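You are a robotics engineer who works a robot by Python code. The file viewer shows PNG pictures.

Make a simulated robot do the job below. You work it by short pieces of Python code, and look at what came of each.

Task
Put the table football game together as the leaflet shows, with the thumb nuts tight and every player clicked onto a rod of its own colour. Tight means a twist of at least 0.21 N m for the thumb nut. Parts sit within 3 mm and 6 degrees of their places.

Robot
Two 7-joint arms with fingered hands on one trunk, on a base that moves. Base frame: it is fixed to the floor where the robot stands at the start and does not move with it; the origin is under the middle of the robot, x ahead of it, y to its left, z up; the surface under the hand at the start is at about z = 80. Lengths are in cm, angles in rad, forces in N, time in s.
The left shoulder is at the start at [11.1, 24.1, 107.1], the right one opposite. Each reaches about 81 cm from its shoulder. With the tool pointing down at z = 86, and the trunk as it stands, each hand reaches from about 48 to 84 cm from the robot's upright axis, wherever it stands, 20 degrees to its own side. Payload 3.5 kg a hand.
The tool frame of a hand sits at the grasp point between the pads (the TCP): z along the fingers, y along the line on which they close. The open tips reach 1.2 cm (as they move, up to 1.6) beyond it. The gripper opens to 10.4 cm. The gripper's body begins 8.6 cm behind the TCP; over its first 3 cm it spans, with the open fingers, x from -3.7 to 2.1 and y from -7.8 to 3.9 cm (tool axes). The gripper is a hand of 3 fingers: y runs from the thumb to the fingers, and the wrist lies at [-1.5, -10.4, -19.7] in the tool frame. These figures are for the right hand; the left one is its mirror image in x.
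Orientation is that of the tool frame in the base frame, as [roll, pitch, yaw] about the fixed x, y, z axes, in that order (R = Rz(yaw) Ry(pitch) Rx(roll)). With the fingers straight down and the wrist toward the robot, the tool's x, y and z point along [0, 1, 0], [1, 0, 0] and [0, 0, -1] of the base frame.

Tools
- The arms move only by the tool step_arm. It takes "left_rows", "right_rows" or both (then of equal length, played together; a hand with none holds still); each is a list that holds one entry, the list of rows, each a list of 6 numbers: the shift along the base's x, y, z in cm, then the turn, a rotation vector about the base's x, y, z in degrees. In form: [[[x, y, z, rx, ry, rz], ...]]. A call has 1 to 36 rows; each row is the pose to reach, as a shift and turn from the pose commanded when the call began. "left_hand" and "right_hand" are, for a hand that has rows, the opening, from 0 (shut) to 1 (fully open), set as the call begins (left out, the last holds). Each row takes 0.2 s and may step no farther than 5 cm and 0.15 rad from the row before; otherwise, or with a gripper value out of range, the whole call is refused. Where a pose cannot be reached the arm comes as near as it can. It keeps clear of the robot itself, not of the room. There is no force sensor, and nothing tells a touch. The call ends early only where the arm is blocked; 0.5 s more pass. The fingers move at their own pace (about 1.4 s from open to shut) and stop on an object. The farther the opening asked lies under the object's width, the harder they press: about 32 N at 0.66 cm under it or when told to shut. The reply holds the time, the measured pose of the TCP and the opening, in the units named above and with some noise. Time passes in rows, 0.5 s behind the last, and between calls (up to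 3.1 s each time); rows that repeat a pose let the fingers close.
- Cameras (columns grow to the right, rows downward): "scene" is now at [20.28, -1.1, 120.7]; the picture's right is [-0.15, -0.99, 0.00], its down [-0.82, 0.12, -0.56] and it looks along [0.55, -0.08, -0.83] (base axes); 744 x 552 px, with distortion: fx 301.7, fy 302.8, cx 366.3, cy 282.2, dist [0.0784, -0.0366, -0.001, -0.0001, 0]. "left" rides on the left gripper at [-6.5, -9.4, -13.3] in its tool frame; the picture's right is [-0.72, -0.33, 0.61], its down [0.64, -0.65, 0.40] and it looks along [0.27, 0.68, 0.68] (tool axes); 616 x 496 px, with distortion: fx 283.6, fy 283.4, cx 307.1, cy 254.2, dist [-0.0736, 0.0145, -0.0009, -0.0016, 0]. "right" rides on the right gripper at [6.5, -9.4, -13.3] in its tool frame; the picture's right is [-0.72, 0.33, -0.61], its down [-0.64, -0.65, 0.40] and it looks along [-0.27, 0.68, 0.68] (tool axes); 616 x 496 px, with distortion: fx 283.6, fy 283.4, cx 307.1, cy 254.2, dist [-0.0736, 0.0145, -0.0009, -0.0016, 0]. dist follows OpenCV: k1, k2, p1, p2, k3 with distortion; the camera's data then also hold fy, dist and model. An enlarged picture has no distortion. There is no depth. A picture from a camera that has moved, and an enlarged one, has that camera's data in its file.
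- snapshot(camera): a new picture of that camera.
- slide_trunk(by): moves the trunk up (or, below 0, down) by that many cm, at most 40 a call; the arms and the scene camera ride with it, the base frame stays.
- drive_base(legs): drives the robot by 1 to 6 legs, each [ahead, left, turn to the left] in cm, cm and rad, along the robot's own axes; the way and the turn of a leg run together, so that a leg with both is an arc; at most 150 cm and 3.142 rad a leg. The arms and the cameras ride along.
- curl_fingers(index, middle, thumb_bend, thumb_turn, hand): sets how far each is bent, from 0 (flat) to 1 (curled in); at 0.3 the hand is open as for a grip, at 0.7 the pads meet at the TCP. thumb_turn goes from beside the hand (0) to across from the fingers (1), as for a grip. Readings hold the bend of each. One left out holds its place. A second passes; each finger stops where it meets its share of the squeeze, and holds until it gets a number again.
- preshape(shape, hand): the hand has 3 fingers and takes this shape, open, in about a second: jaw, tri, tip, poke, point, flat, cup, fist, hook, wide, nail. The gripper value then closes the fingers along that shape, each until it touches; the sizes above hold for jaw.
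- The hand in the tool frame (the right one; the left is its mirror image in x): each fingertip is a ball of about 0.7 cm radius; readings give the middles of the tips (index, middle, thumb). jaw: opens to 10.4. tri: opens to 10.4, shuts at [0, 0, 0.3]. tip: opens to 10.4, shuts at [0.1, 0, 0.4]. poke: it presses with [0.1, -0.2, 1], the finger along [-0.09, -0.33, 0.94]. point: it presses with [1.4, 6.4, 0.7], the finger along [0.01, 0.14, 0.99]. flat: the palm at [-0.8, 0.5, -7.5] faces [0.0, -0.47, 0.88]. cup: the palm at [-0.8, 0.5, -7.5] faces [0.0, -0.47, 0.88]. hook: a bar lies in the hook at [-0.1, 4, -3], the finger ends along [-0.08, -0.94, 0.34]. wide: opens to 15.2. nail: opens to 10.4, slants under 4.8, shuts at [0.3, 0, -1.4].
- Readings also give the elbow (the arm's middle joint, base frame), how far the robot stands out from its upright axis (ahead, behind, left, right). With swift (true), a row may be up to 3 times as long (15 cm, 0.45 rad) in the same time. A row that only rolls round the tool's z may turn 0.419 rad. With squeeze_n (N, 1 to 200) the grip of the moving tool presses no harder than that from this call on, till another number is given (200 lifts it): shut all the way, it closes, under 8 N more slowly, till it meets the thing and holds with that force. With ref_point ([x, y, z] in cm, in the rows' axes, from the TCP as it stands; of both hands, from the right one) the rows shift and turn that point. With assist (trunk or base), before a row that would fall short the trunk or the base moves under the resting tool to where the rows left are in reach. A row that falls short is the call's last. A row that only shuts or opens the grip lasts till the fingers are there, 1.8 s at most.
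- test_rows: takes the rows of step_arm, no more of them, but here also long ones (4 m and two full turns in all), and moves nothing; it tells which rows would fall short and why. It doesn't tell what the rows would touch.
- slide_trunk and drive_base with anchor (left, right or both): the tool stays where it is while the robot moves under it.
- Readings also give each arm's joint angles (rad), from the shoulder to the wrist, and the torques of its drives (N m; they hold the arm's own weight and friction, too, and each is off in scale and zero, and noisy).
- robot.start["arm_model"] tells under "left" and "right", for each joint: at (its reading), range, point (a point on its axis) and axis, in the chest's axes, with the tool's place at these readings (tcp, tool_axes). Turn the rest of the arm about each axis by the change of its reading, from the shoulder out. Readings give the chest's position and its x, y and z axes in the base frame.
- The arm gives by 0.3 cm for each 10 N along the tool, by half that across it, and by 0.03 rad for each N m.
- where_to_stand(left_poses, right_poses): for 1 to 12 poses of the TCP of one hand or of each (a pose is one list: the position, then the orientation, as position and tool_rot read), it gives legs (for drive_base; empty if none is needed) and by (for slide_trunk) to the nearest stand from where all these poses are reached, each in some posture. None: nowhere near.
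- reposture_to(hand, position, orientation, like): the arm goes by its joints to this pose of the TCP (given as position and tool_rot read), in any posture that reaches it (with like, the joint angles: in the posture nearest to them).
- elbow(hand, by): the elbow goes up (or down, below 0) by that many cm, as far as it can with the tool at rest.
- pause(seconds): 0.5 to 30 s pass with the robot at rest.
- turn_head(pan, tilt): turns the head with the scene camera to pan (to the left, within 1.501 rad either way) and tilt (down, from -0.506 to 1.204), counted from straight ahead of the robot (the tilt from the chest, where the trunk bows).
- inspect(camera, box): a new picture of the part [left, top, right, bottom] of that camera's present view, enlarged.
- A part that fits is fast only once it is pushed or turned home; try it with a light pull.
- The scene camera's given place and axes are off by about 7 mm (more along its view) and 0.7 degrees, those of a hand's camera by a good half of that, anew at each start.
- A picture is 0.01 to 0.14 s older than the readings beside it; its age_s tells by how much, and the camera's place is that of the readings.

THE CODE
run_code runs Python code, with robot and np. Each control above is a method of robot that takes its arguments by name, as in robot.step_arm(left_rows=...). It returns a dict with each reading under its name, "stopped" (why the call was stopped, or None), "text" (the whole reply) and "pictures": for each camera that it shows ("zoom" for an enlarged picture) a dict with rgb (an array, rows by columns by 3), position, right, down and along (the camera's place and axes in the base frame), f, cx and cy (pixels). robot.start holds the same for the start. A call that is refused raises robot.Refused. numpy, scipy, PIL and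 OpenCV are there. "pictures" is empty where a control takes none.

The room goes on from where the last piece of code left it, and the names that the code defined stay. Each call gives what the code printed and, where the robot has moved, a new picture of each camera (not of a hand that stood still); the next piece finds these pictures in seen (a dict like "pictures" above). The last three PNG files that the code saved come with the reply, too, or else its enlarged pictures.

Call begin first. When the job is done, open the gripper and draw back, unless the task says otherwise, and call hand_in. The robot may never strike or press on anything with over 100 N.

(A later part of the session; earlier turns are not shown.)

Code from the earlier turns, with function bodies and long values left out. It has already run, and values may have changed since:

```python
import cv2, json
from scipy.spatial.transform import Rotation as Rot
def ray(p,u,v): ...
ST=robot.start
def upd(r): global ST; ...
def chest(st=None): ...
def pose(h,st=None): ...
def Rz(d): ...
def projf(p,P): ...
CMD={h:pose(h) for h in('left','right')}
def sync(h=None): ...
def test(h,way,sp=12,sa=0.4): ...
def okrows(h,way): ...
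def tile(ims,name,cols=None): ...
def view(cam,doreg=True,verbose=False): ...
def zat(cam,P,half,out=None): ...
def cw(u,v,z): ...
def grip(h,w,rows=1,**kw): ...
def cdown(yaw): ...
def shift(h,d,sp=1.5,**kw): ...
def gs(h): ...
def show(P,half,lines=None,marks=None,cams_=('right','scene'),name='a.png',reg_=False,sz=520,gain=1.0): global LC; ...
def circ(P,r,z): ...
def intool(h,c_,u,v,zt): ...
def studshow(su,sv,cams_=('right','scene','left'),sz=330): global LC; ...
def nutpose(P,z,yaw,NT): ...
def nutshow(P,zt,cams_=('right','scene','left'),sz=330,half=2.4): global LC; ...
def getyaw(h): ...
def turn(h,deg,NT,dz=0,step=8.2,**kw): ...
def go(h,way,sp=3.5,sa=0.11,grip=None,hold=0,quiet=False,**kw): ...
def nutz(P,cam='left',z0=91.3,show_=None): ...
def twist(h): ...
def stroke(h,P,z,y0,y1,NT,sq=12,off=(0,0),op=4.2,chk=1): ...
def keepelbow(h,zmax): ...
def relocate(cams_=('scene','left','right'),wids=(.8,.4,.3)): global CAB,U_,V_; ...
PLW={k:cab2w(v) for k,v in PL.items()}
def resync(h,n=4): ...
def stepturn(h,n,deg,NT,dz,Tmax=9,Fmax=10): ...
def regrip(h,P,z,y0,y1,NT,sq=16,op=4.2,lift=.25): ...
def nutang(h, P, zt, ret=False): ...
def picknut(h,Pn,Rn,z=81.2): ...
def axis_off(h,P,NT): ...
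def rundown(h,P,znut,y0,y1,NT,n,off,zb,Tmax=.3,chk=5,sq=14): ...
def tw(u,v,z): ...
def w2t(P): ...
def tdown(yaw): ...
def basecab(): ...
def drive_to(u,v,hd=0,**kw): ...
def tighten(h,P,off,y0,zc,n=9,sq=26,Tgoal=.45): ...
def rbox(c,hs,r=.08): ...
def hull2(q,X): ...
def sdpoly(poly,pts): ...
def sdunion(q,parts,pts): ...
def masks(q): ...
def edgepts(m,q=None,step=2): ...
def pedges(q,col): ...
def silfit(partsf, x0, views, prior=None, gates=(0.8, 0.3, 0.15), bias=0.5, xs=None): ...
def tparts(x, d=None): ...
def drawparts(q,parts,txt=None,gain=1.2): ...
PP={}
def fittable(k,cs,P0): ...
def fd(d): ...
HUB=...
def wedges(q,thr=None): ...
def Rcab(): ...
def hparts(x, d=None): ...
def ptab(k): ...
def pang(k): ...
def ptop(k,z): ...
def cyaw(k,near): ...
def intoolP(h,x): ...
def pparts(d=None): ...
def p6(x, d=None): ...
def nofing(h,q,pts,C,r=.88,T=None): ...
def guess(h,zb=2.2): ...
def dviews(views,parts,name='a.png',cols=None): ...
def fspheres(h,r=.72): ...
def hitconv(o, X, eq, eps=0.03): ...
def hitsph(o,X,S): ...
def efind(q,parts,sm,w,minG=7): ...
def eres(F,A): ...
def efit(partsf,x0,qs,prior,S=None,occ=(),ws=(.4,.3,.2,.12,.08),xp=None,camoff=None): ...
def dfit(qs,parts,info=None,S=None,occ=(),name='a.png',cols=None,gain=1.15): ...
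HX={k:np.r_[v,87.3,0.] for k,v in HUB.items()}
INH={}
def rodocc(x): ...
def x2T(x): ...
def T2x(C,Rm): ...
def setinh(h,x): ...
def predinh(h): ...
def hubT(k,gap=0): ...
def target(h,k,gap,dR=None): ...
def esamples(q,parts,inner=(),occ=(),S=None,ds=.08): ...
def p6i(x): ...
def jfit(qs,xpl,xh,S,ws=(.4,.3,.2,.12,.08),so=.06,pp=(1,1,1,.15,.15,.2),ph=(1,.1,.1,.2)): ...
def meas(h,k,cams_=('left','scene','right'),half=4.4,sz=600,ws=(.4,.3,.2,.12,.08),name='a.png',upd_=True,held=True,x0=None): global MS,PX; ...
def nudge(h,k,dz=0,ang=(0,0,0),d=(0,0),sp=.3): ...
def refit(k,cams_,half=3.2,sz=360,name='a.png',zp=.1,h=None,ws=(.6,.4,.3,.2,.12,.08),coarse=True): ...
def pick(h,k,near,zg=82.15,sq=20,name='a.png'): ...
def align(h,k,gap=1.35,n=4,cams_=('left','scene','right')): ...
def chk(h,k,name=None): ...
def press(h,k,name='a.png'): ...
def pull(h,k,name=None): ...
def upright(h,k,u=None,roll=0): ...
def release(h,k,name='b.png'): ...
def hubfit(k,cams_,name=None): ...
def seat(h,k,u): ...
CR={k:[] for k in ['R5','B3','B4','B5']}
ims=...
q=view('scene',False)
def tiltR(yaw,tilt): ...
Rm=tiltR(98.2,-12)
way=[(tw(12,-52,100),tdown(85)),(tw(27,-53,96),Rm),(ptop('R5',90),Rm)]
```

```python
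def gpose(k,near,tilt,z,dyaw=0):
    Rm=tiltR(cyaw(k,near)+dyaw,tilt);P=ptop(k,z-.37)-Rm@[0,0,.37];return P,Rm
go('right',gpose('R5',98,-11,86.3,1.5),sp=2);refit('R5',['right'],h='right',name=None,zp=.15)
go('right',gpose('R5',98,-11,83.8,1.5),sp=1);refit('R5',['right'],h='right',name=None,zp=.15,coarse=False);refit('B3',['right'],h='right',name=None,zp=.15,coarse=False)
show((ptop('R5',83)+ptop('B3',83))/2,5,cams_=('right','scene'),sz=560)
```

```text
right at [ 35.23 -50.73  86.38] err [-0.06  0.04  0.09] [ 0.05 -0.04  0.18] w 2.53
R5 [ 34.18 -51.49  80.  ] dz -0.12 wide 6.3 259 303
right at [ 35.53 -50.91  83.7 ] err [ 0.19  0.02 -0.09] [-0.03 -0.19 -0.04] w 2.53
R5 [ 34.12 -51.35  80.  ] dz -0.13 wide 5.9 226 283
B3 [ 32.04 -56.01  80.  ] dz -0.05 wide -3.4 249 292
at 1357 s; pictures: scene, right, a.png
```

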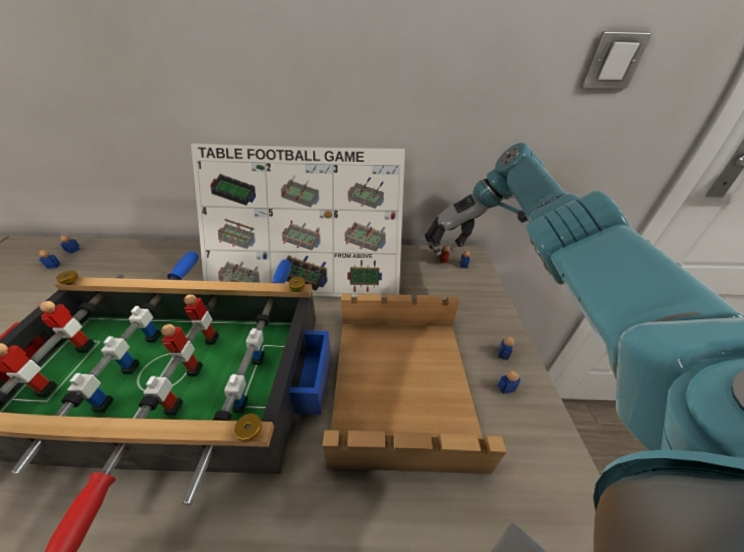

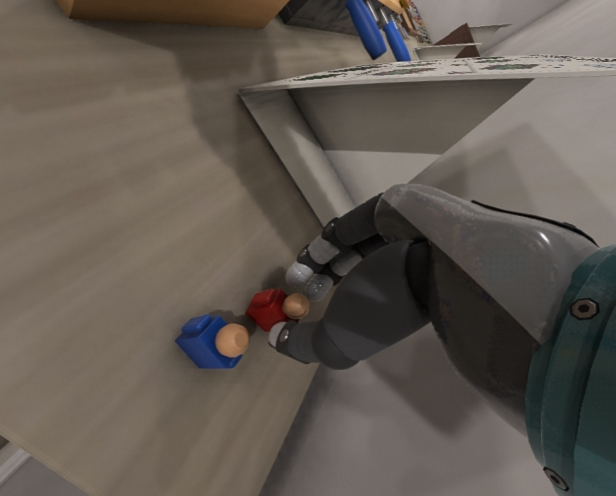

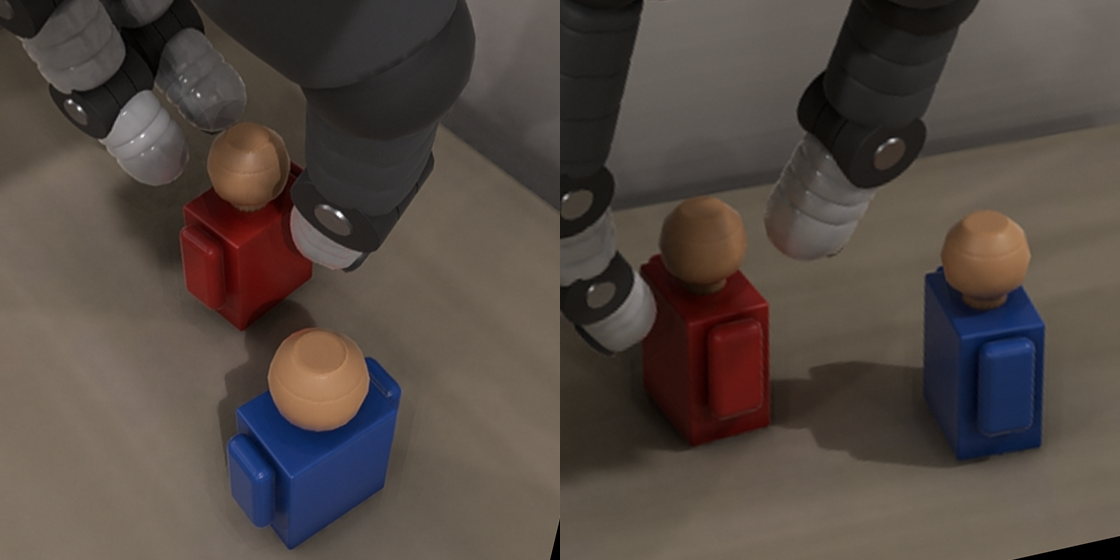

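```python
def pick2(h,k,near,tilt,dyaw=0,zg=82.2,sq=20,name='a.png',first=True):
    if first:
        go(h,gpose(k,near,tilt,86.3,dyaw),sp=2,quiet=True)
        assert refit(k,[h],h=h,name=None,zp=.15)>.6
    go(h,gpose(k,near,tilt,zg,dyaw),sp=.9,quiet=True)
    assert refit(k,[h],h=h,name=name,zp=.15,coarse=False)>.55
    P,Rm=pose(h);e=Rm.T@(ptop(k,80+PP[k][3]+zg-80.37)-P);print('in tool',e)
    if abs(e[0])>.15 or abs(e[1]+.1)>.3:
        d=CMD[h][1]@np.array([e[0],e[1]+.1,0])*.8;d[2]=0;shift(h,d,quiet=True)
    grip(h,0,rows=3,squeeze_n=6);grip(h,0,rows=3,squeeze_n=sq);gs(h)
    P,Rm=CMD[h];yw=np.degrees(np.arctan2(Rm[1,1],Rm[0,1]));Cg=P+Rm@[0,-.15,.37]
    INH[h]=(Rm.T@(np.array([Cg[0],Cg[1],80])-P),Rm.T@Rz(yw+(90 if h=='left' else -90)))
    shift(h,[0,0,3],sp=.8,quiet=True);shift(h,[0,0,6],sp=3,quiet=True);gs(h)
    return ST[h+'_gripper_width']
pick2('right','R5',98,-11,dyaw=1,first=False)
refit('B3',['right'],h='right',name='b.png')
```

```text
R5 [ 34.29 -51.46  80.  ] dz -0.10 wide 5.1 199 255
in tool [-0.13 -0.18  0.34]
right w 1.03 tips [[0.79, 1.06, 0.44], [-0.88, 1.19, 0.31], [0.01, -1.37, 0.29]] tq [11.22, 5.25, 1.91, 3.96, 0.6, -0.02, 0.1]
right w 0.97 tips [[0.86, 0.95, 0.43], [-0.88, 1.19, 0.31], [0.01, -1.37, 0.29]] tq [10.81, 3.27, 2.12, 3.8, 0.54, 0.08, 0.07]
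B3 [ 32.2  -56.13  80.  ] dz -0.02 wide -2.3 221 224
at 1362 s; pictures: scene, right, a.png, b.png
```

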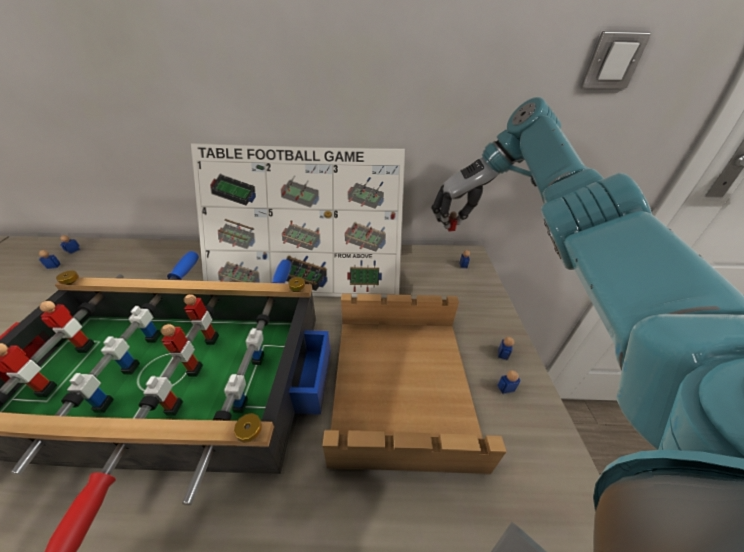

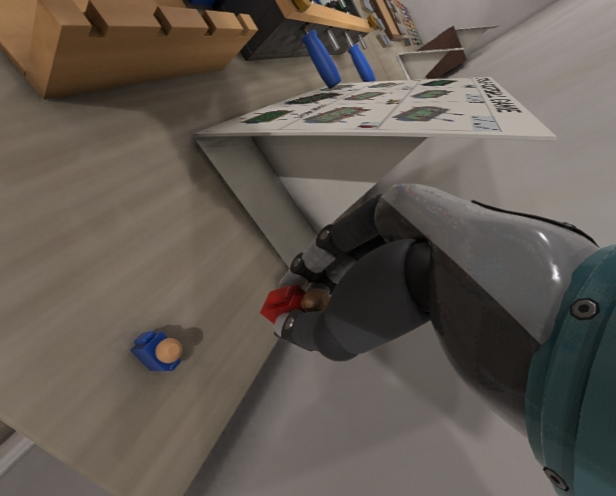

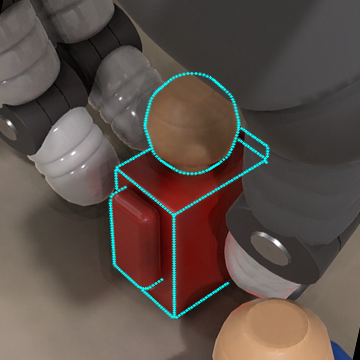

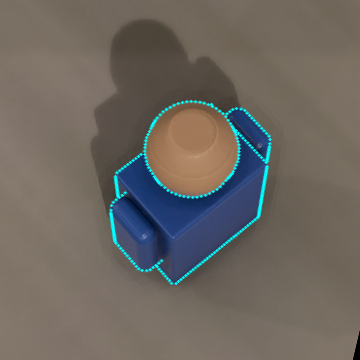

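```python
W_=[(cw(-20,12,104),cdown(-45)),(cw(-9,16,101),cdown(-50))]
if okrows('left',W_): go('left',W_)
HX['r5']=HX['r4']-[6.2,0,0,0];HX['r5'][2]=87.3
P,Rm=target('right','r5',9.5)
way=[(tw(25,-53,100),CMD['right'][1]),(tw(8,-46,101),Rm),(cw(-6,-20,101),Rm),(P,Rm)]
assert okrows('right',way)
go('right',way);resync('right')
r=upd(robot.turn_head(pan=-0.2,tilt=0.75))
CAMS=('right','scene','left')
assert hubfit('r5',CAMS)>.6
go('right',target('right','r5',2.6),sp=2)
meas('right','r5',name='b.png',ws=(.6,.4,.3,.2,.12,.08),cams_=CAMS)
```

```text
TEST: left hand would fall short: row 5 (row 5: the arm is stretched; short by 0.9 cm and 0.0 rad; the last pose is in reach with the trunk moved by -5.0 cm; with assist the robot looks for a place from which the rows are in reach)
left fingertips at the last pose, as now bent (base frame): [[36.6, 5.2, 100.4], [37.7, 6.5, 100.4], [33.5, 9.0, 100.5]]
right at [-6.39 -4.2  99.99] err [-0.03 -0.14 -0.06] [ 0.07 -0.12  0.06] w 0.96
resync [ 0.09 -0.04 -0.08] [0.06 0.04 0.08] [ 0.23 -0.04  0.09]
r5 [-6.25 -5.   87.33] roll -3.2 402 497
right at [-6.38 -4.41 93.19] err [-0.08  0.1  -0.01] [-0.07 -0.09  0.09] w 0.91
r5 hub [-6.24 -5.01 87.33] roll -3.4 | rel [-0.06  0.12  2.75] ang [-1.7 -1.7  2.9] (839/1174) dev [-0.06  0.14  0.15] [-2.  -1.6  2.9] off 0.01
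at 1372 s; pictures: scene, right, b.png
```

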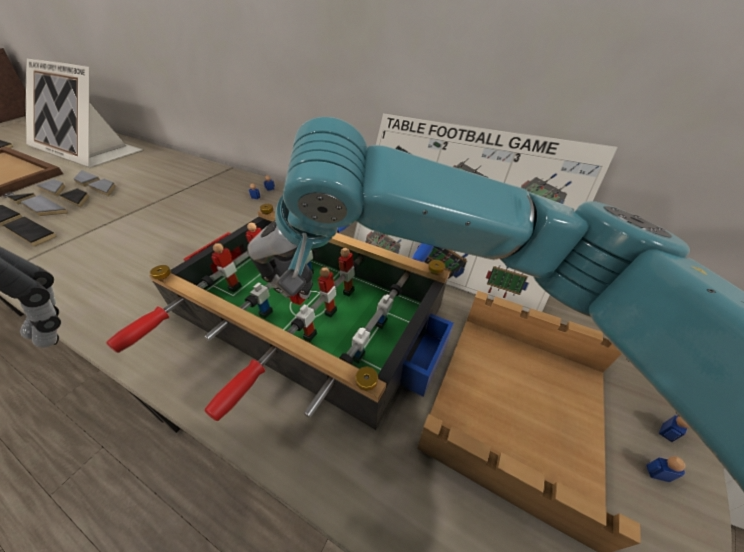

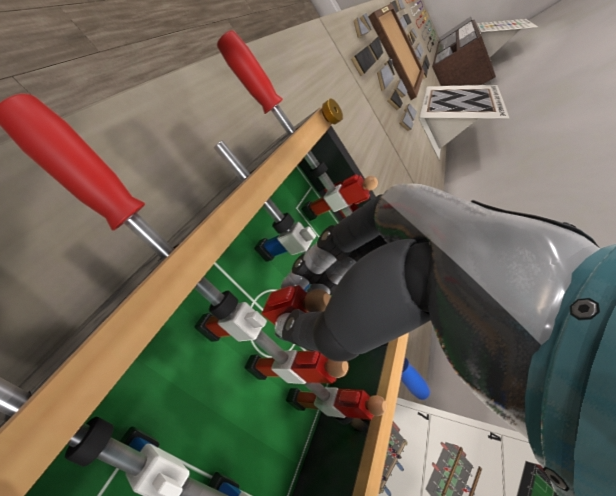

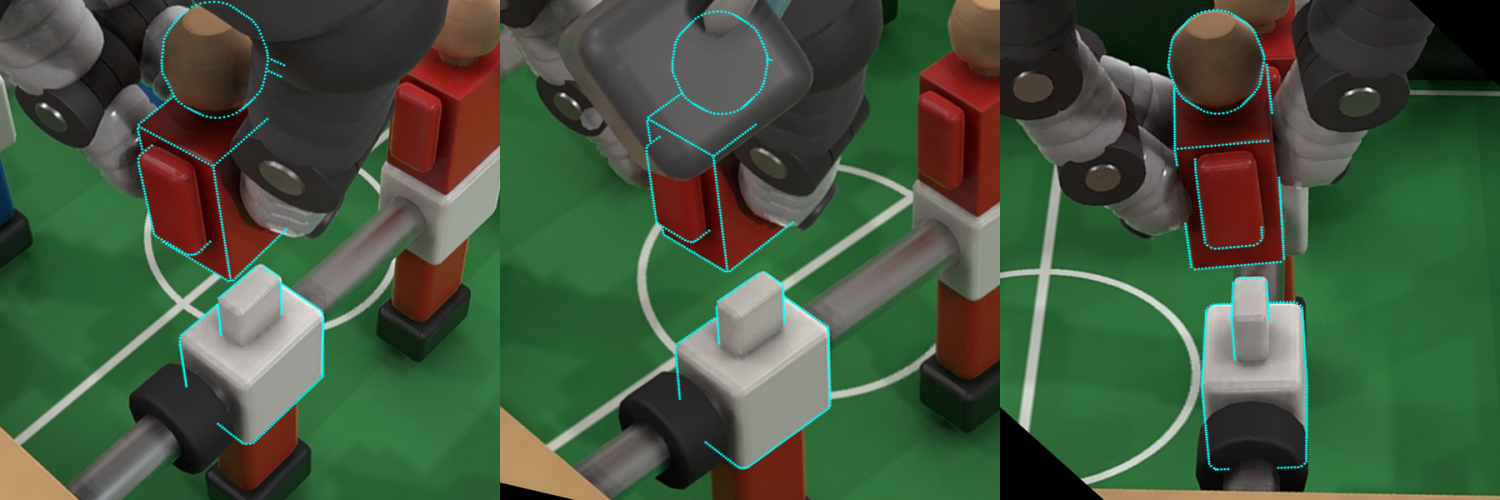

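```python
W_=[(cw(-22,10,104),cdown(-45)),(cw(-13,12,101),cdown(-45))]
if okrows('left',W_): go('left',W_)
CAMS=('right','left')
meas('right','r5',name='c.png',cams_=CAMS)
seat('right','r5',-6.2)
```

```text
left at [-13.06  12.17 100.82] err [-0.08  0.16 -0.18] [0.04 0.15 0.04] w 3.11
r5 hub [-6.28 -4.98 87.38] roll -2.5 | rel [-0.07  0.17  2.78] ang [-2.3 -1.4  4.7] (572/730) dev [-0.04  0.02  0.08] [0.3 0.2 1.8] off 0.04
r5 hub [-6.26 -4.97 87.35] roll -2.7 | rel [0.06 0.05 1.41] ang [ 0.4  0.2 -0. ] (491/666) dev [0.08 0.07 0.03] [ 0.2  0.2 -0. ] off 0.03
r5 hub [-6.26 -4.98 87.35] roll -1.2 | rel [-0.29  0.2   1.1 ] ang [-0.2  6.9 -2.3] (271/639) dev [-0.35  0.06 -0.32] [ 0.9  6.7 -2.3] off 0.03
    err [ 0.09  0.03 -0.06] w 0.91
r5 hub [-6.24 -4.99 87.32] roll -0.3 | rel [-0.5   0.59  1.01] ang [ 9.9 10.8  8. ] (268/632) dev [-0.19  0.36 -0.11] [11.   4.  10.3] off 0.04
    err [0.05 0.02 0.03] w 0.9
PROBLEM
r5 hub [-6.24 -4.99 87.32] roll -0.3 | rel [-0.51  0.64  1.02] ang [10.7 10.9  8.9] (275/635) dev [-0.02  0.05  0.02] [0.8 0.1 0.9] off 0.04
    err [0.05 0.02 0.03] w 0.9
at 1378 s; pictures: scene, right, left, c.png, a.png
```

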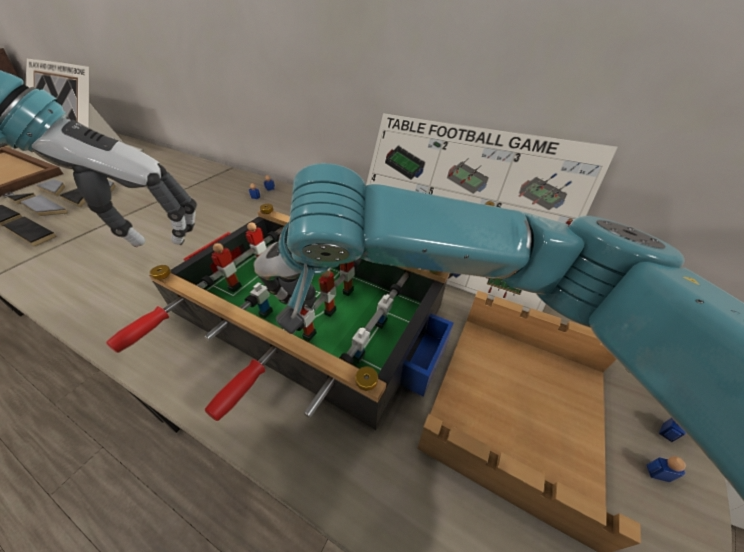

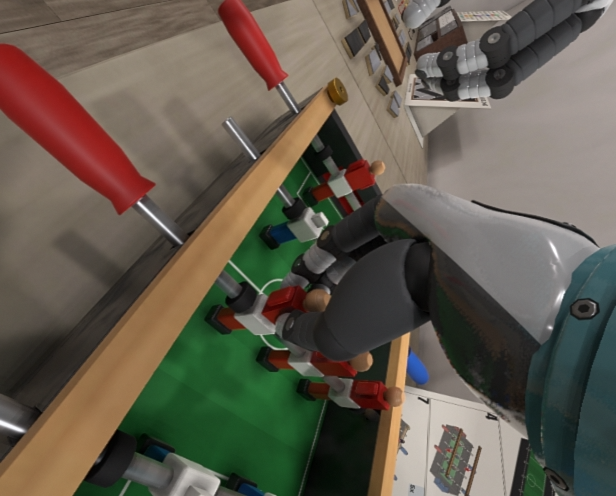

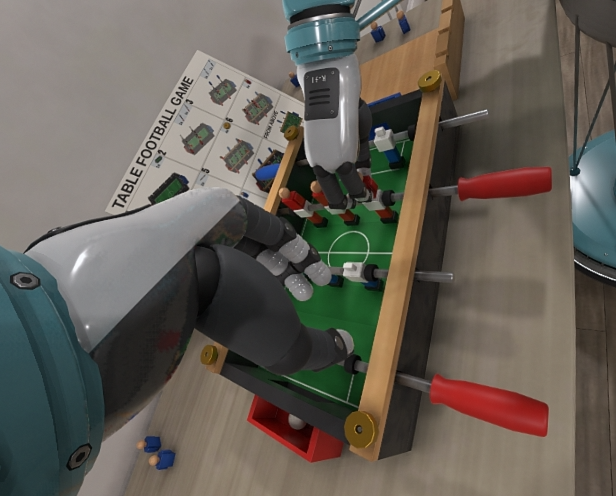

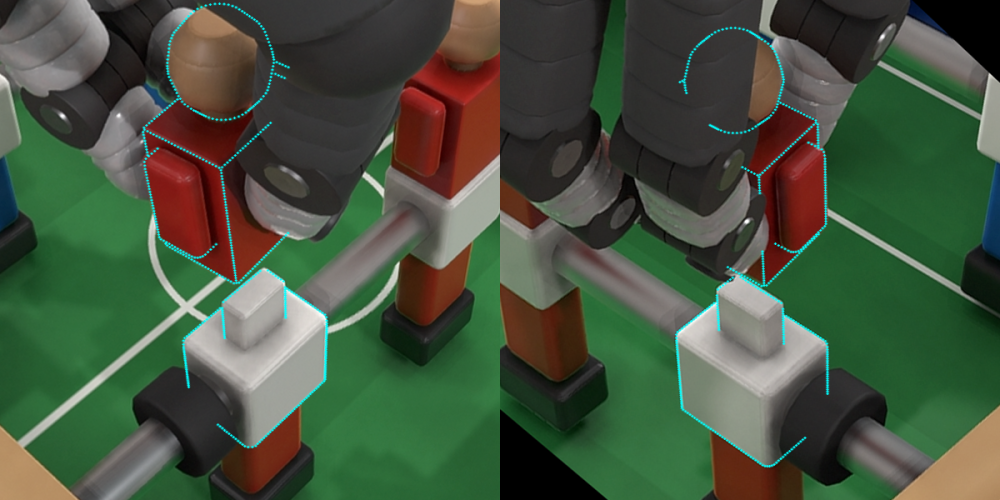

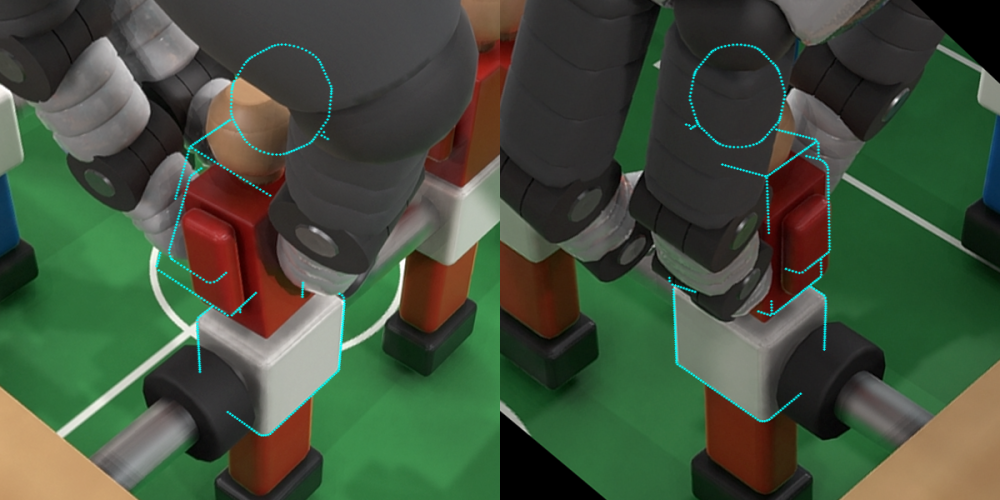

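```python
def meas(h,k,cams_=None,half=4.4,sz=600,ws=(.4,.3,.2,.12,.08),name='a.png',upd_=True,held=True,x0=None,alts=()):
    global MS,PX,QUAL
    cams_=cams_ or CAMS
    if x0 is None:x0=predinh(h) if held else T2x(*hubT(k))
    Cc=(cw(*x0[:3])+cw(*HX[k][:3]))/2+[0,0,1.4];MS=[]
    for cam in cams_:
        view(cam,True);MS.append(zat(cam,Cc,half,sz))
    S=fspheres(h);best=None
    for xs in [x0]+list(alts):
        x,inf=jfit(MS,xs,HX[k],S,ws=ws)
        if best is None or inf['n']/inf['n0']>best[1]['n']/best[1]['n0']:best=(x,inf)
    x,inf=best;PX=x[:6];HX[k]=x[6:10];QUAL=inf['n']/inf['n0']
    C,Ro=x2T(PX);Ch,Rh=hubT(k);d=Rh.T@(C-Ch);a=np.degrees(Rot.from_matrix(Rh.T@Ro).as_rotvec())
    print(k,'hub',HX[k][:3],'roll %.1f'%np.degrees(HX[k][3]),'| rel',d,'ang',a.round(1),'(%d/%d)'%(inf['n'],inf['n0']),'off %.2f'%np.abs(x[10:]).max())
    if upd_ and held:setinh(h,PX)
    if name or QUAL<.62:
        ims=[dfit([q],pa,S=S,occ=rodocc(HX[k]),name=None)[0] for q,pa in zip(MS,inf['parts'])];tile([cv2.resize(i,(500,500),interpolation=cv2.INTER_AREA) for i in ims],name or 'a.png')
    if QUAL<.62:raise RuntimeError('poor fit')
    return d,a
PXN=None
def nudge(h,k,dz=0,ang=(0,0,0),d=(0,0),sp=.3):
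    global PXN
    C,Ro=x2T(PX);Ch,Rh=hubT(k);dR=Rh@Rot.from_rotvec(np.radians(ang)).as_matrix()@Rh.T;P,Rm=CMD[h];t=Rh@np.array([d[0],d[1],dz])
    go(h,(C+dR@(P-C)+t,dR@Rm),sp=sp,quiet=True);PXN=T2x(C+t,dR@Ro)
def chk(h,k,name=None):
    d,a=meas(h,k,upd_=False,name=name,x0=PX.copy(),alts=[PXN] if PXN is not None else []);P,Rm=pose(h);e=Rcab().T@(P-CMD[h][0]);print('    err',e,'w',ST[h+'_gripper_width']);return d,a,e
meas('right','r5',upd_=False,alts=[T2x(*hubT('r5',g)) for g in(.2,.5,.8)])
```

```text
r5 hub [-6.23 -4.99 87.3 ] roll -0.2 | rel [0.04 0.04 0.5 ] ang [-2.9 -4.   0.9] (428/586) off 0.03
at 1378 s; pictures: a.png
```

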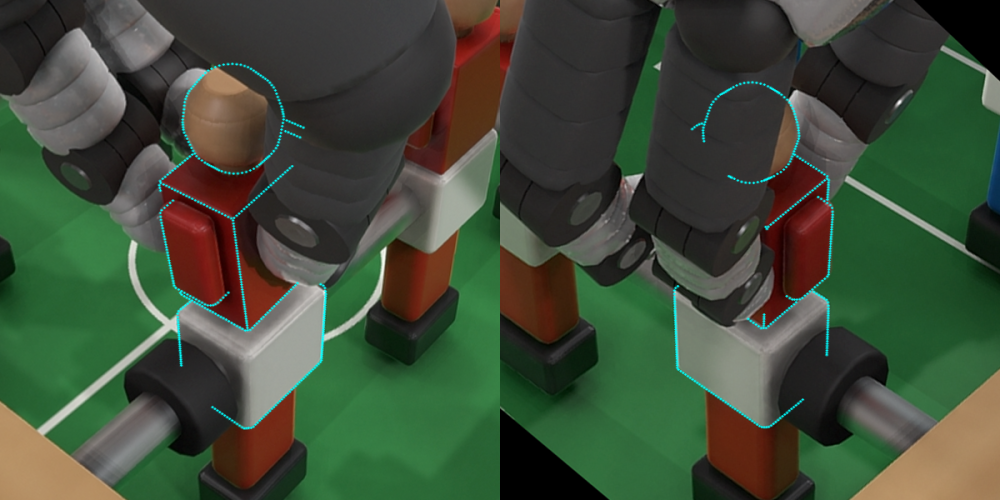

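```python
W_=[(cw(-21,8,102),cdown(-35))]
if okrows('left',W_): go('left',W_)
def press(h,k,name='a.png',first=True):
    C,Ro=x2T(PX);Ch,Rh=hubT(k);d=Rh.T@(C-Ch);a=np.degrees(Rot.from_matrix(Rh.T@Ro).as_rotvec());r0=HX[k][3]
    if first:nudge(h,k,.75-d[2],d=-.6*d[:2],ang=-.7*a)
    else:nudge(h,k,0,ang=-.8*a)
    d,a,e=chk(h,k)
    for i in range(10):
        if abs(np.degrees(HX[k][3]-r0))>9 or np.abs(a).max()>6 or (e[2]>.65 and d[2]>.15):
            print('PROBLEM');chk(h,k,name);return False
        if d[2]<.12 and e[2]>.5:break
        nudge(h,k,-.3,ang=-.7*a*(np.abs(a)>1.2));d,a,e=chk(h,k)
    chk(h,k,name);return d[2]<.12
meas('right','r5',upd_=False,x0=PX.copy(),name='c.png')
ok=press('right','r5',first=False) and pull('right','r5')
if ok:upright('right','r5',-6.2);release('right','r5')
```

```text
left at [-21.16   8.18 101.72] err [-0.19  0.15 -0.28] [0.01 0.29 0.24] w 3.11
r5 hub [-6.2  -4.99 87.3 ] roll 0.5 | rel [0.05 0.02 0.53] ang [-3.  -4.9  1.9] (527/655) off 0.02
r5 hub [-6.21 -5.   87.32] roll -1.1 | rel [0.03 0.03 0.62] ang [ 0.6 -1.4  0.4] (546/671) off 0.02
    err [0.12 0.08 0.15] w 1.0
r5 hub [-6.2  -4.99 87.31] roll 0.0 | rel [-0.01  0.    0.22] ang [-0.8 -0.2 -0.3] (523/653) off 0.02
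    err [ 0.02  0.04 -0.01] w 1.0
r5 hub [-6.21 -4.99 87.3 ] roll -0.4 | rel [0.03 0.02 0.03] ang [ 0.5 -0.6 -0.8] (526/648) off 0.01
    err [-0.02  0.04  0.04] w 1.09
r5 hub [-6.2  -4.99 87.29] roll -0.6 | rel [0.03 0.02 0.03] ang [ 0.2 -0.6 -1. ] (532/663) off 0.01
    err [0.06 0.11 0.36] w 1.12
r5 hub [-6.2  -4.99 87.28] roll -0.8 | rel [0.03 0.03 0.03] ang [ 0.3 -0.6 -0.9] (530/660) off 0.01
    err [0.05 0.14 0.64] w 1.13
r5 hub [-6.2  -4.99 87.27] roll -0.8 | rel [0.03 0.02 0.03] ang [ 0.3 -0.6 -0.9] (532/664) off 0.01
    err [0.05 0.14 0.64] w 1.13
r5 hub [-6.19 -5.   87.29] roll -0.2 | rel [0.02 0.01 0.04] ang [ 0.5 -0.5 -1.1] (525/650) off 0.01
    err [ 0.02  0.13 -0.14] w 1.14
r5 hub [-6.18 -4.98 87.38] roll -1.3 | rel [0.02 0.02 0.06] ang [ 0.   0.1 -1.2] (513/650) off 0.03
    err [-0.05  0.11 -0.04] w 0.91
r5 hub [-6.17 -4.97 87.53] roll -1.1 | rel [0.03 0.02 0.06] ang [ 0.1  0.6 -1.1] (508/651) off 0.04
    err [-0.06  0.12 -0.06] w 0.91
CLICKED
r5 hub [-6.25 -4.98 87.29] roll 1.1 | rel [0.03 0.02 0.03] ang [ 0.2 -0.5 -0.8] (540/656) off 0.01
r5 hub [-6.27 -5.02 87.32] roll 7.1 | rel [ 0.01 -0.    0.05] ang [ 0.2 -0.4 -1.2] (665/735) off 0.02
at 1394 s; pictures: scene, right, left, c.png, a.png, b.png
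```

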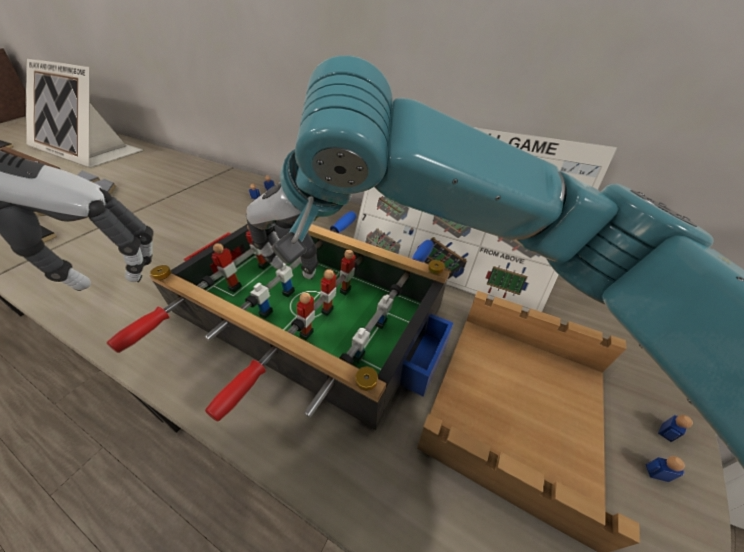

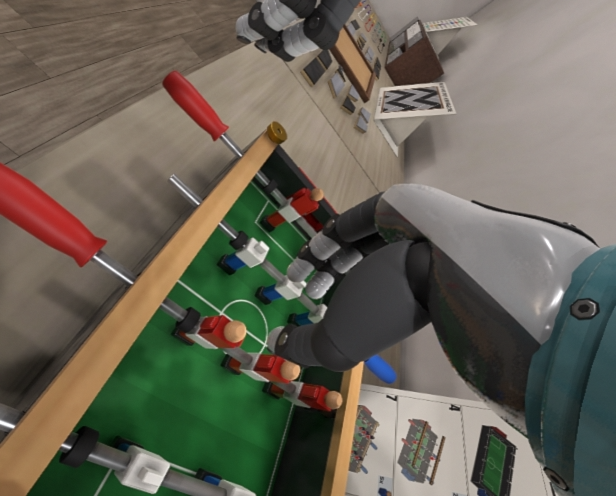

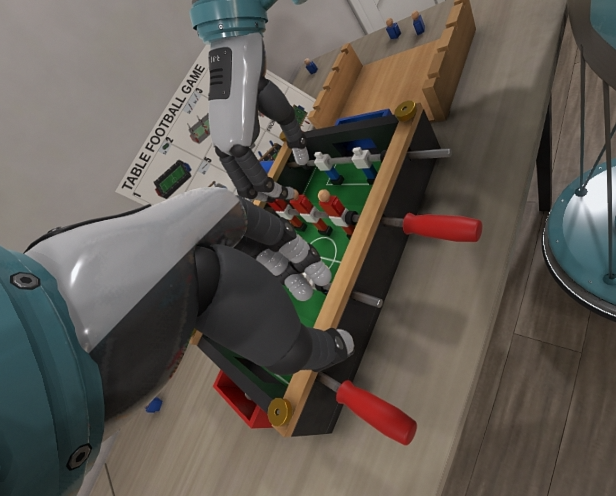

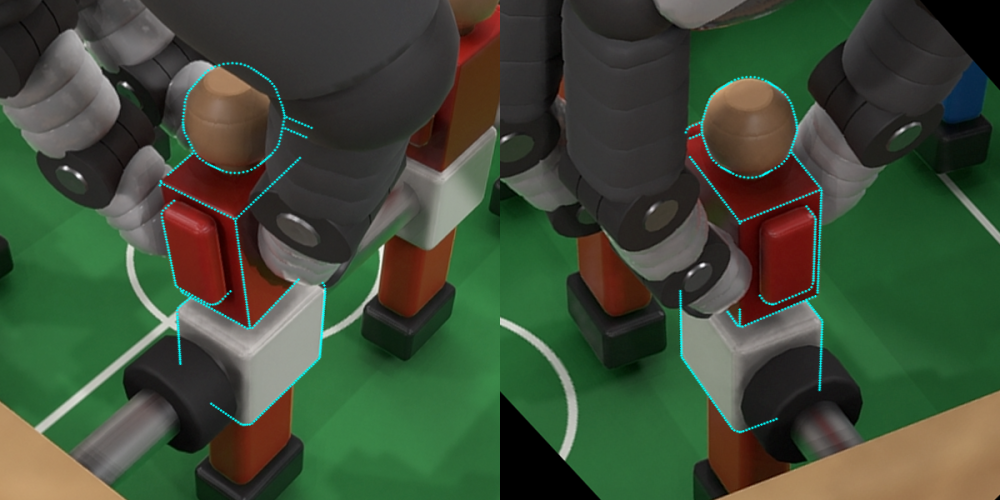

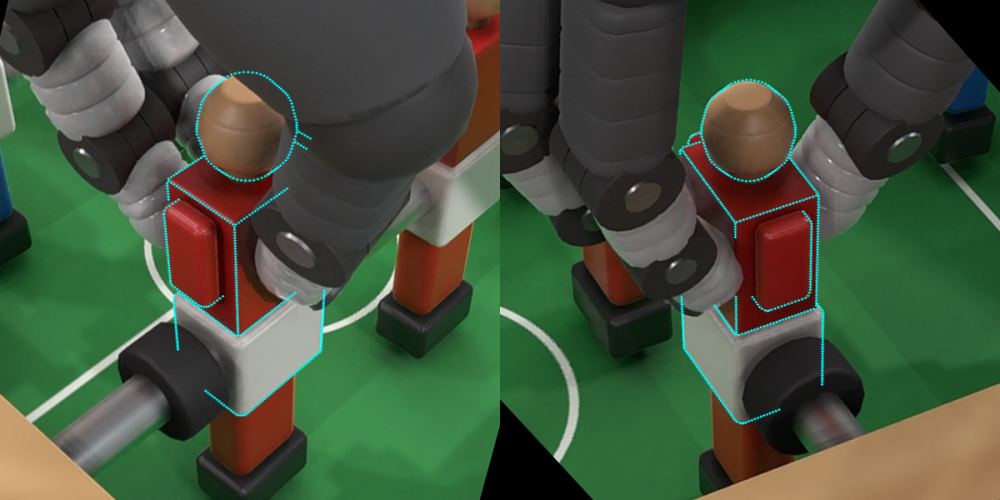

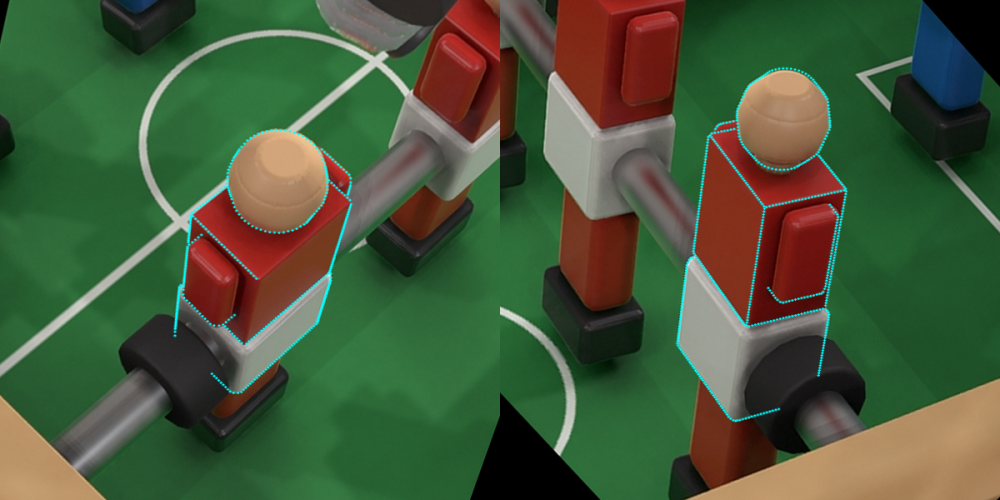

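```python
Rm=tiltR(87.7,-6)
way=[(cw(-6,-8,102),CMD['right'][1]),(tw(6,-44,102),Rm),(tw(24,-55,98),Rm),(ptop('B3',90),Rm)]
assert okrows('right',way)
go('right',way);resync('right')
assert refit('B3',['right'],h='right',name=None)>.7
pick2('right','B3',88,-6)
W_=[(cw(-19,-3,102),cdown(-35))]
if okrows('left',W_): go('left',W_)
P,Rm=target('right','b4',9.5)
way=[(tw(22,-54,100),CMD['right'][1]),(tw(8,-44,101),Rm),(P,Rm)]
assert okrows('right',way)
go('right',way);resync('right')
print(hubfit('b4',('right','scene','left'),name='b.png'),hubfit('b5',('right','scene','left'),name='c.png'))
```

```text
right at [ 33.64 -55.41  90.1 ] err [0.1  0.17 0.1 ] [0.02 0.1  0.13] w 2.89
resync [0.06 0.1  0.02] [0.07 0.06 0.03] [-0.21  0.01  0.  ]
B3 [ 31.98 -56.07  80.  ] dz -0.05 wide -3.4 264 306
B3 [ 32.2  -56.07  80.  ] dz -0.00 wide -3.5 222 260
B3 [ 32.17 -56.2   80.  ] dz -0.14 wide -4.5 227 299
in tool [-0.02 -0.06  0.53]
right w 0.93 tips [[0.79, 1.24, 0.36], [-0.89, 1.21, 0.37], [0.01, -1.24, 0.29]] tq [8.77, 7.54, 3.72, 1.61, 0.58, 0.05, 0.09]
right w 0.9 tips [[0.79, 1.24, 0.36], [-0.77, 1.09, 0.4], [0.01, -1.24, 0.29]] tq [9.19, 3.88, 3.81, 1.87, 0.48, 0.03, 0.06]
left at [-19.07  -2.9  101.68] err [-0.09  0.08 -0.32] [0.03 0.59 0.12] w 3.11
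right at [  1.88 -14.93  99.94] err [-0.05 -0.14 -0.15] [ 0.16 -0.05 -0.18] w 0.89
resync [ 0.02 -0.   -0.05] [0.03 0.04 0.06] [ 0.27 -0.04 -0.17]
b4 [  2.34 -14.97  87.28] roll 5.8 452 505
b5 [ -5.67 -14.99  87.31] roll 6.1 466 516
0.8950495049504951 0.9031007751937985
at 1416 s; pictures: scene, right, left, a.png, b.png, c.png
```

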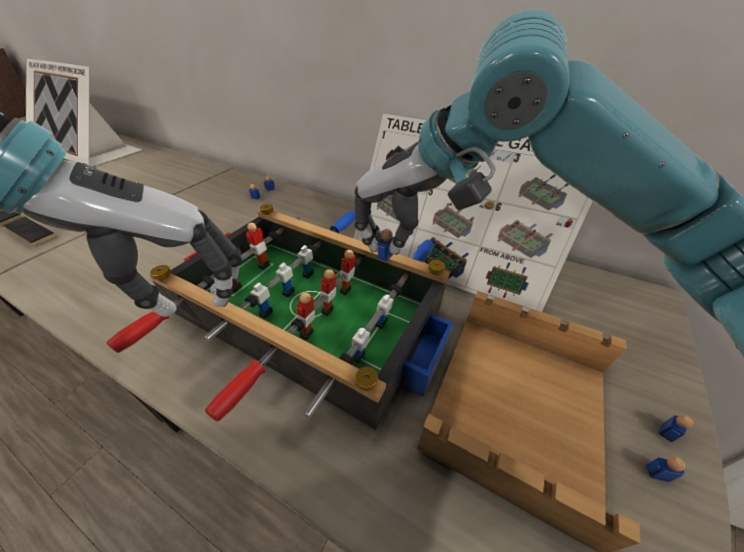

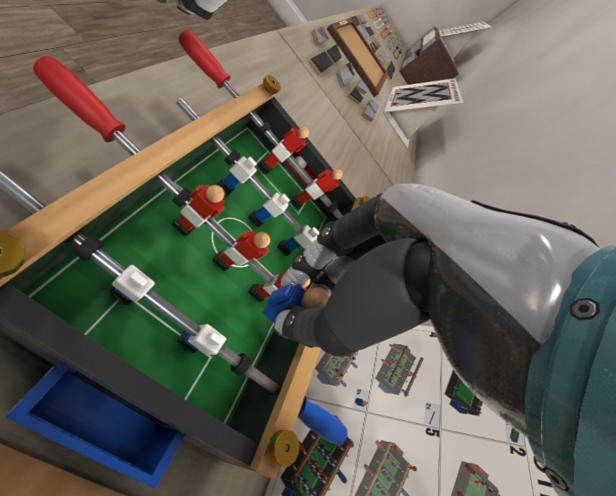

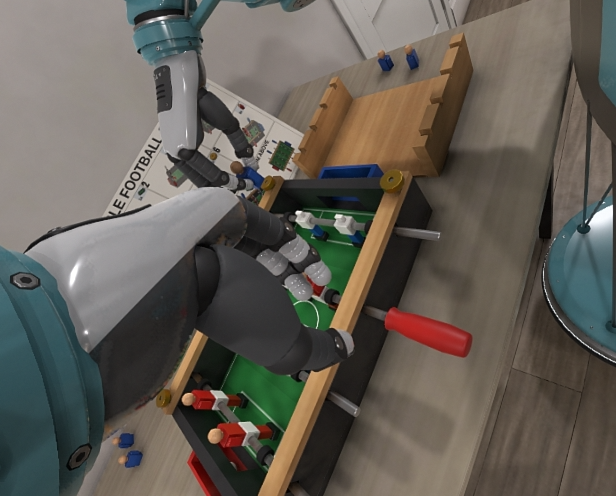

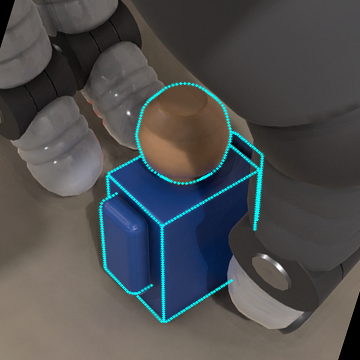

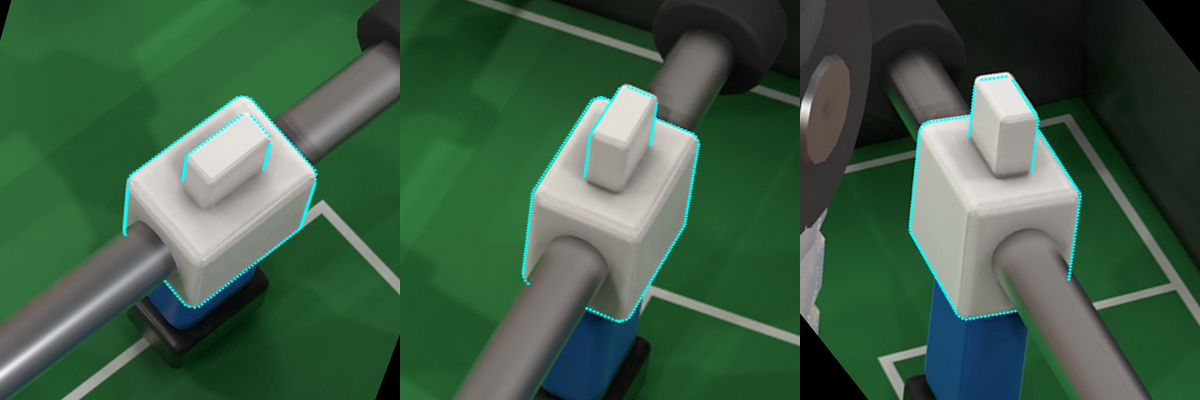

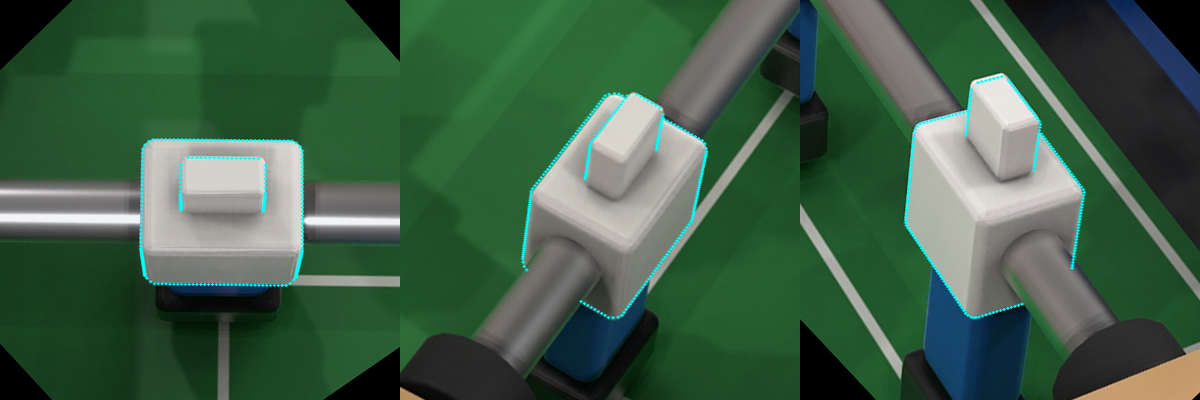

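```python
W_=[(cw(-17,-3,101),cdown(-26))]
if okrows('left',W_): go('left',W_)
CAMS=('right','scene','left')
go('right',target('right','b4',2.6),sp=2)
meas('right','b4',name='b.png',ws=(.6,.4,.3,.2,.12,.08))
```

```text
left at [-17.07  -2.91 100.79] err [-0.08  0.08 -0.21] [0.06 0.2  0.17] w 3.11
right at [  2.27 -15.42  93.26] err [-0.03 -0.01  0.11] [-0.45 -0.06  0.32] w 0.9
b4 hub [  2.26 -14.99  87.36] roll 5.9 | rel [0.06 0.14 2.69] ang [-1.7 -0.7 -2.3] (1035/1228) off 0.03
at 1418 s; pictures: scene, right, left, b.png
```

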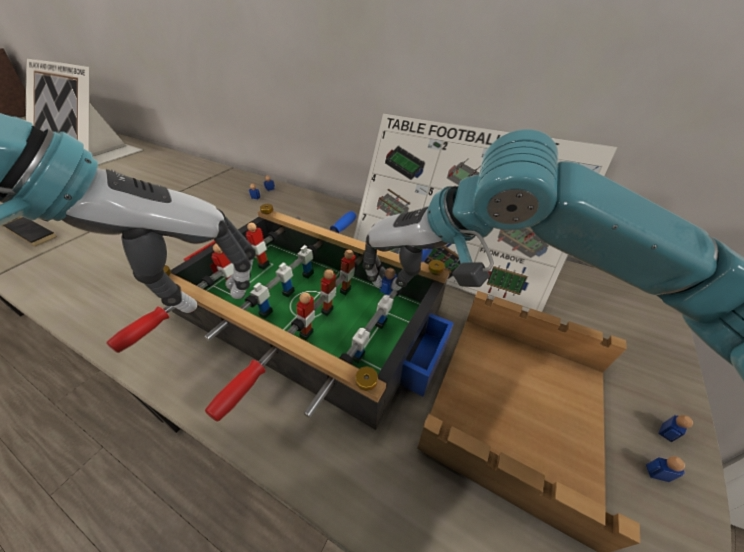

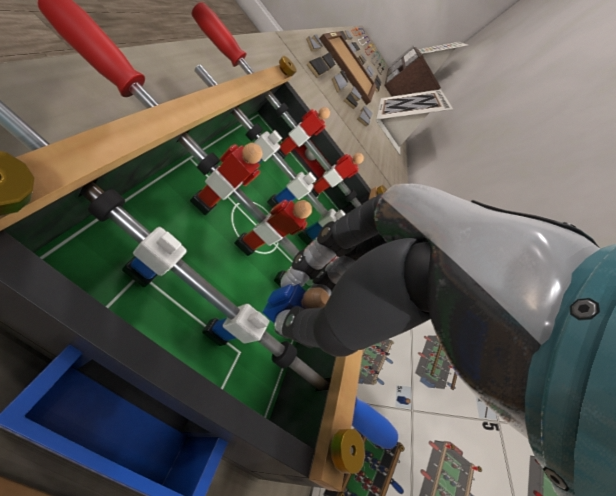

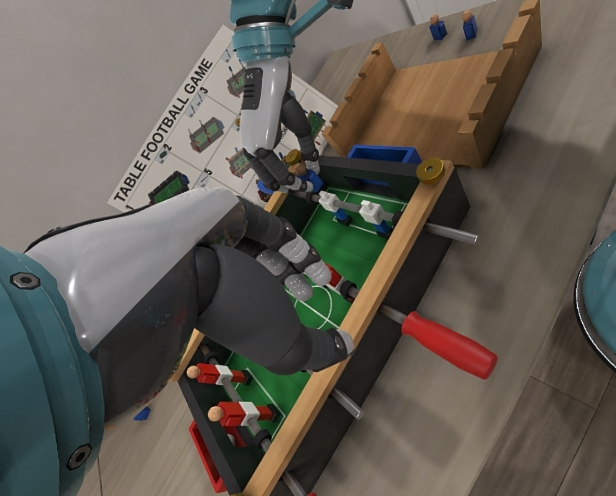

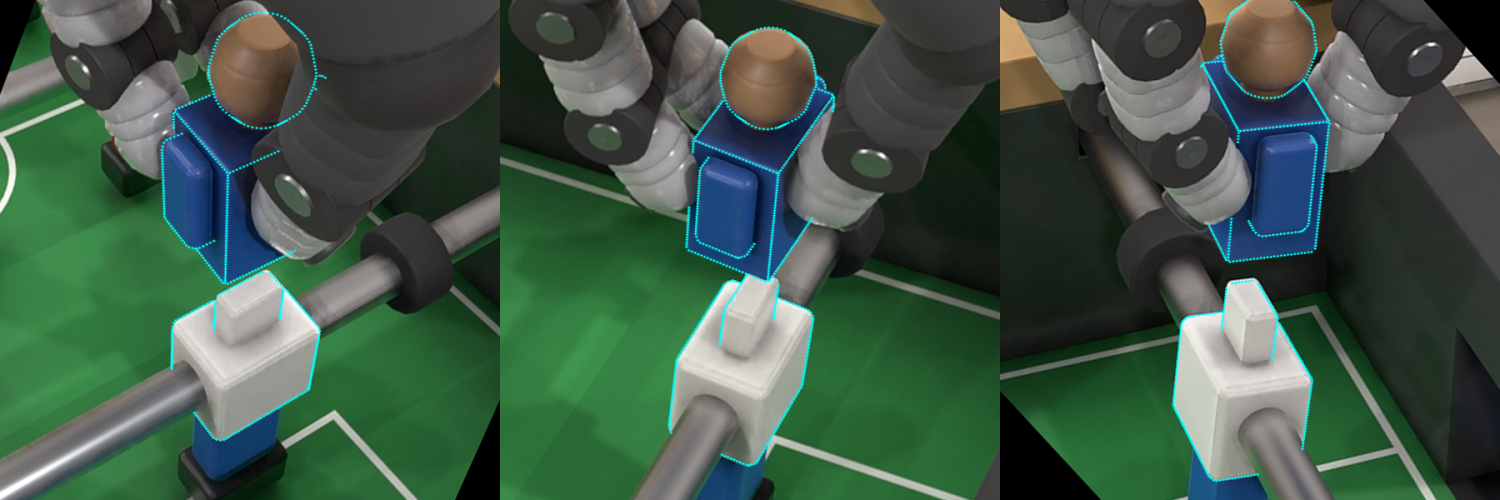

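```python
def release(h,k,name='b.png'):
    grip(h,0,rows=3,squeeze_n=8);grip(h,0,rows=3,squeeze_n=3);grip(h,0,rows=3,squeeze_n=1)
    meas(h,k,held=False,name=None)
    grip(h,2.2,rows=3);meas(h,k,held=False,name=None,alts=[PX.copy()]);grip(h,3.2,rows=2)
    shift(h,[0,0,7.5],sp=1.5,quiet=True)
    return meas(h,k,held=False,name=name,ws=(.6,.4,.3,.2,.12,.08))
seat('right','b4',None)
```

```text
b4 hub [  2.27 -14.99  87.34] roll 6.1 | rel [-0.02  0.02  1.38] ang [ 0.1 -0.6  0.2] (878/1018) off 0.03
b4 hub [  2.28 -14.98  87.32] roll 3.9 | rel [0.04 0.01 0.69] ang [1.9 0.2 0.5] (835/963) off 0.02
    err [-0.11 -0.02  0.11] w 0.91
b4 hub [  2.29 -14.97  87.29] roll 4.0 | rel [0.03 0.   0.38] ang [0.7 0.6 0.5] (806/946) off 0.02
    err [-0.03 -0.15 -0.05] w 0.91
b4 hub [  2.32 -14.97  87.29] roll 3.3 | rel [0.02 0.03 0.09] ang [1.3 1.  0.4] (826/948) off 0.01
    err [0.01 0.07 0.09] w 0.91
b4 hub [  2.33 -14.97  87.28] roll 3.4 | rel [0.02 0.   0.06] ang [ 0.2 -0.3  0.3] (788/905) off 0.01
    err [-0.15 -0.14  0.31] w 0.91
b4 hub [  2.33 -14.97  87.28] roll 3.3 | rel [ 0.02 -0.    0.05] ang [ 0.1 -0.4  0.3] (783/906) off 0.01
    err [-0.16 -0.15  0.57] w 0.92
b4 hub [  2.33 -14.97  87.27] roll 3.4 | rel [ 0.02 -0.    0.06] ang [ 0.1 -0.4  0.3] (782/907) off 0.01
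    err [-0.16 -0.15  0.57] w 0.92
b4 hub [  2.42 -14.99  87.42] roll 3.5 | rel [0.03 0.   0.07] ang [-0.1  0.6  0.6] (830/936) off 0.03
    err [-0.11  0.04  0.06] w 0.91
b4 hub [  2.44 -15.    87.56] roll 3.5 | rel [0.03 0.   0.07] ang [-0.1  0.1  0.5] (831/927) off 0.03
    err [-0.13  0.12  0.02] w 0.91
CLICKED
b4 hub [  2.3  -14.97  87.31] roll 0.7 | rel [0.03 0.01 0.04] ang [ 0.2 -0.3  0.9] (913/1016) off 0.01
b4 hub [  2.3  -15.    87.29] roll 5.6 | rel [0.03 0.   0.05] ang [ 0.1 -0.5  0.6] (929/1015) off 0.01
b4 hub [  2.28 -15.02  87.33] roll 7.4 | rel [0.01 0.01 0.07] ang [ 0.1 -0.3  0.6] (1066/1143) off 0.03
at 1432 s; pictures: scene, right, a.png, b.png
```

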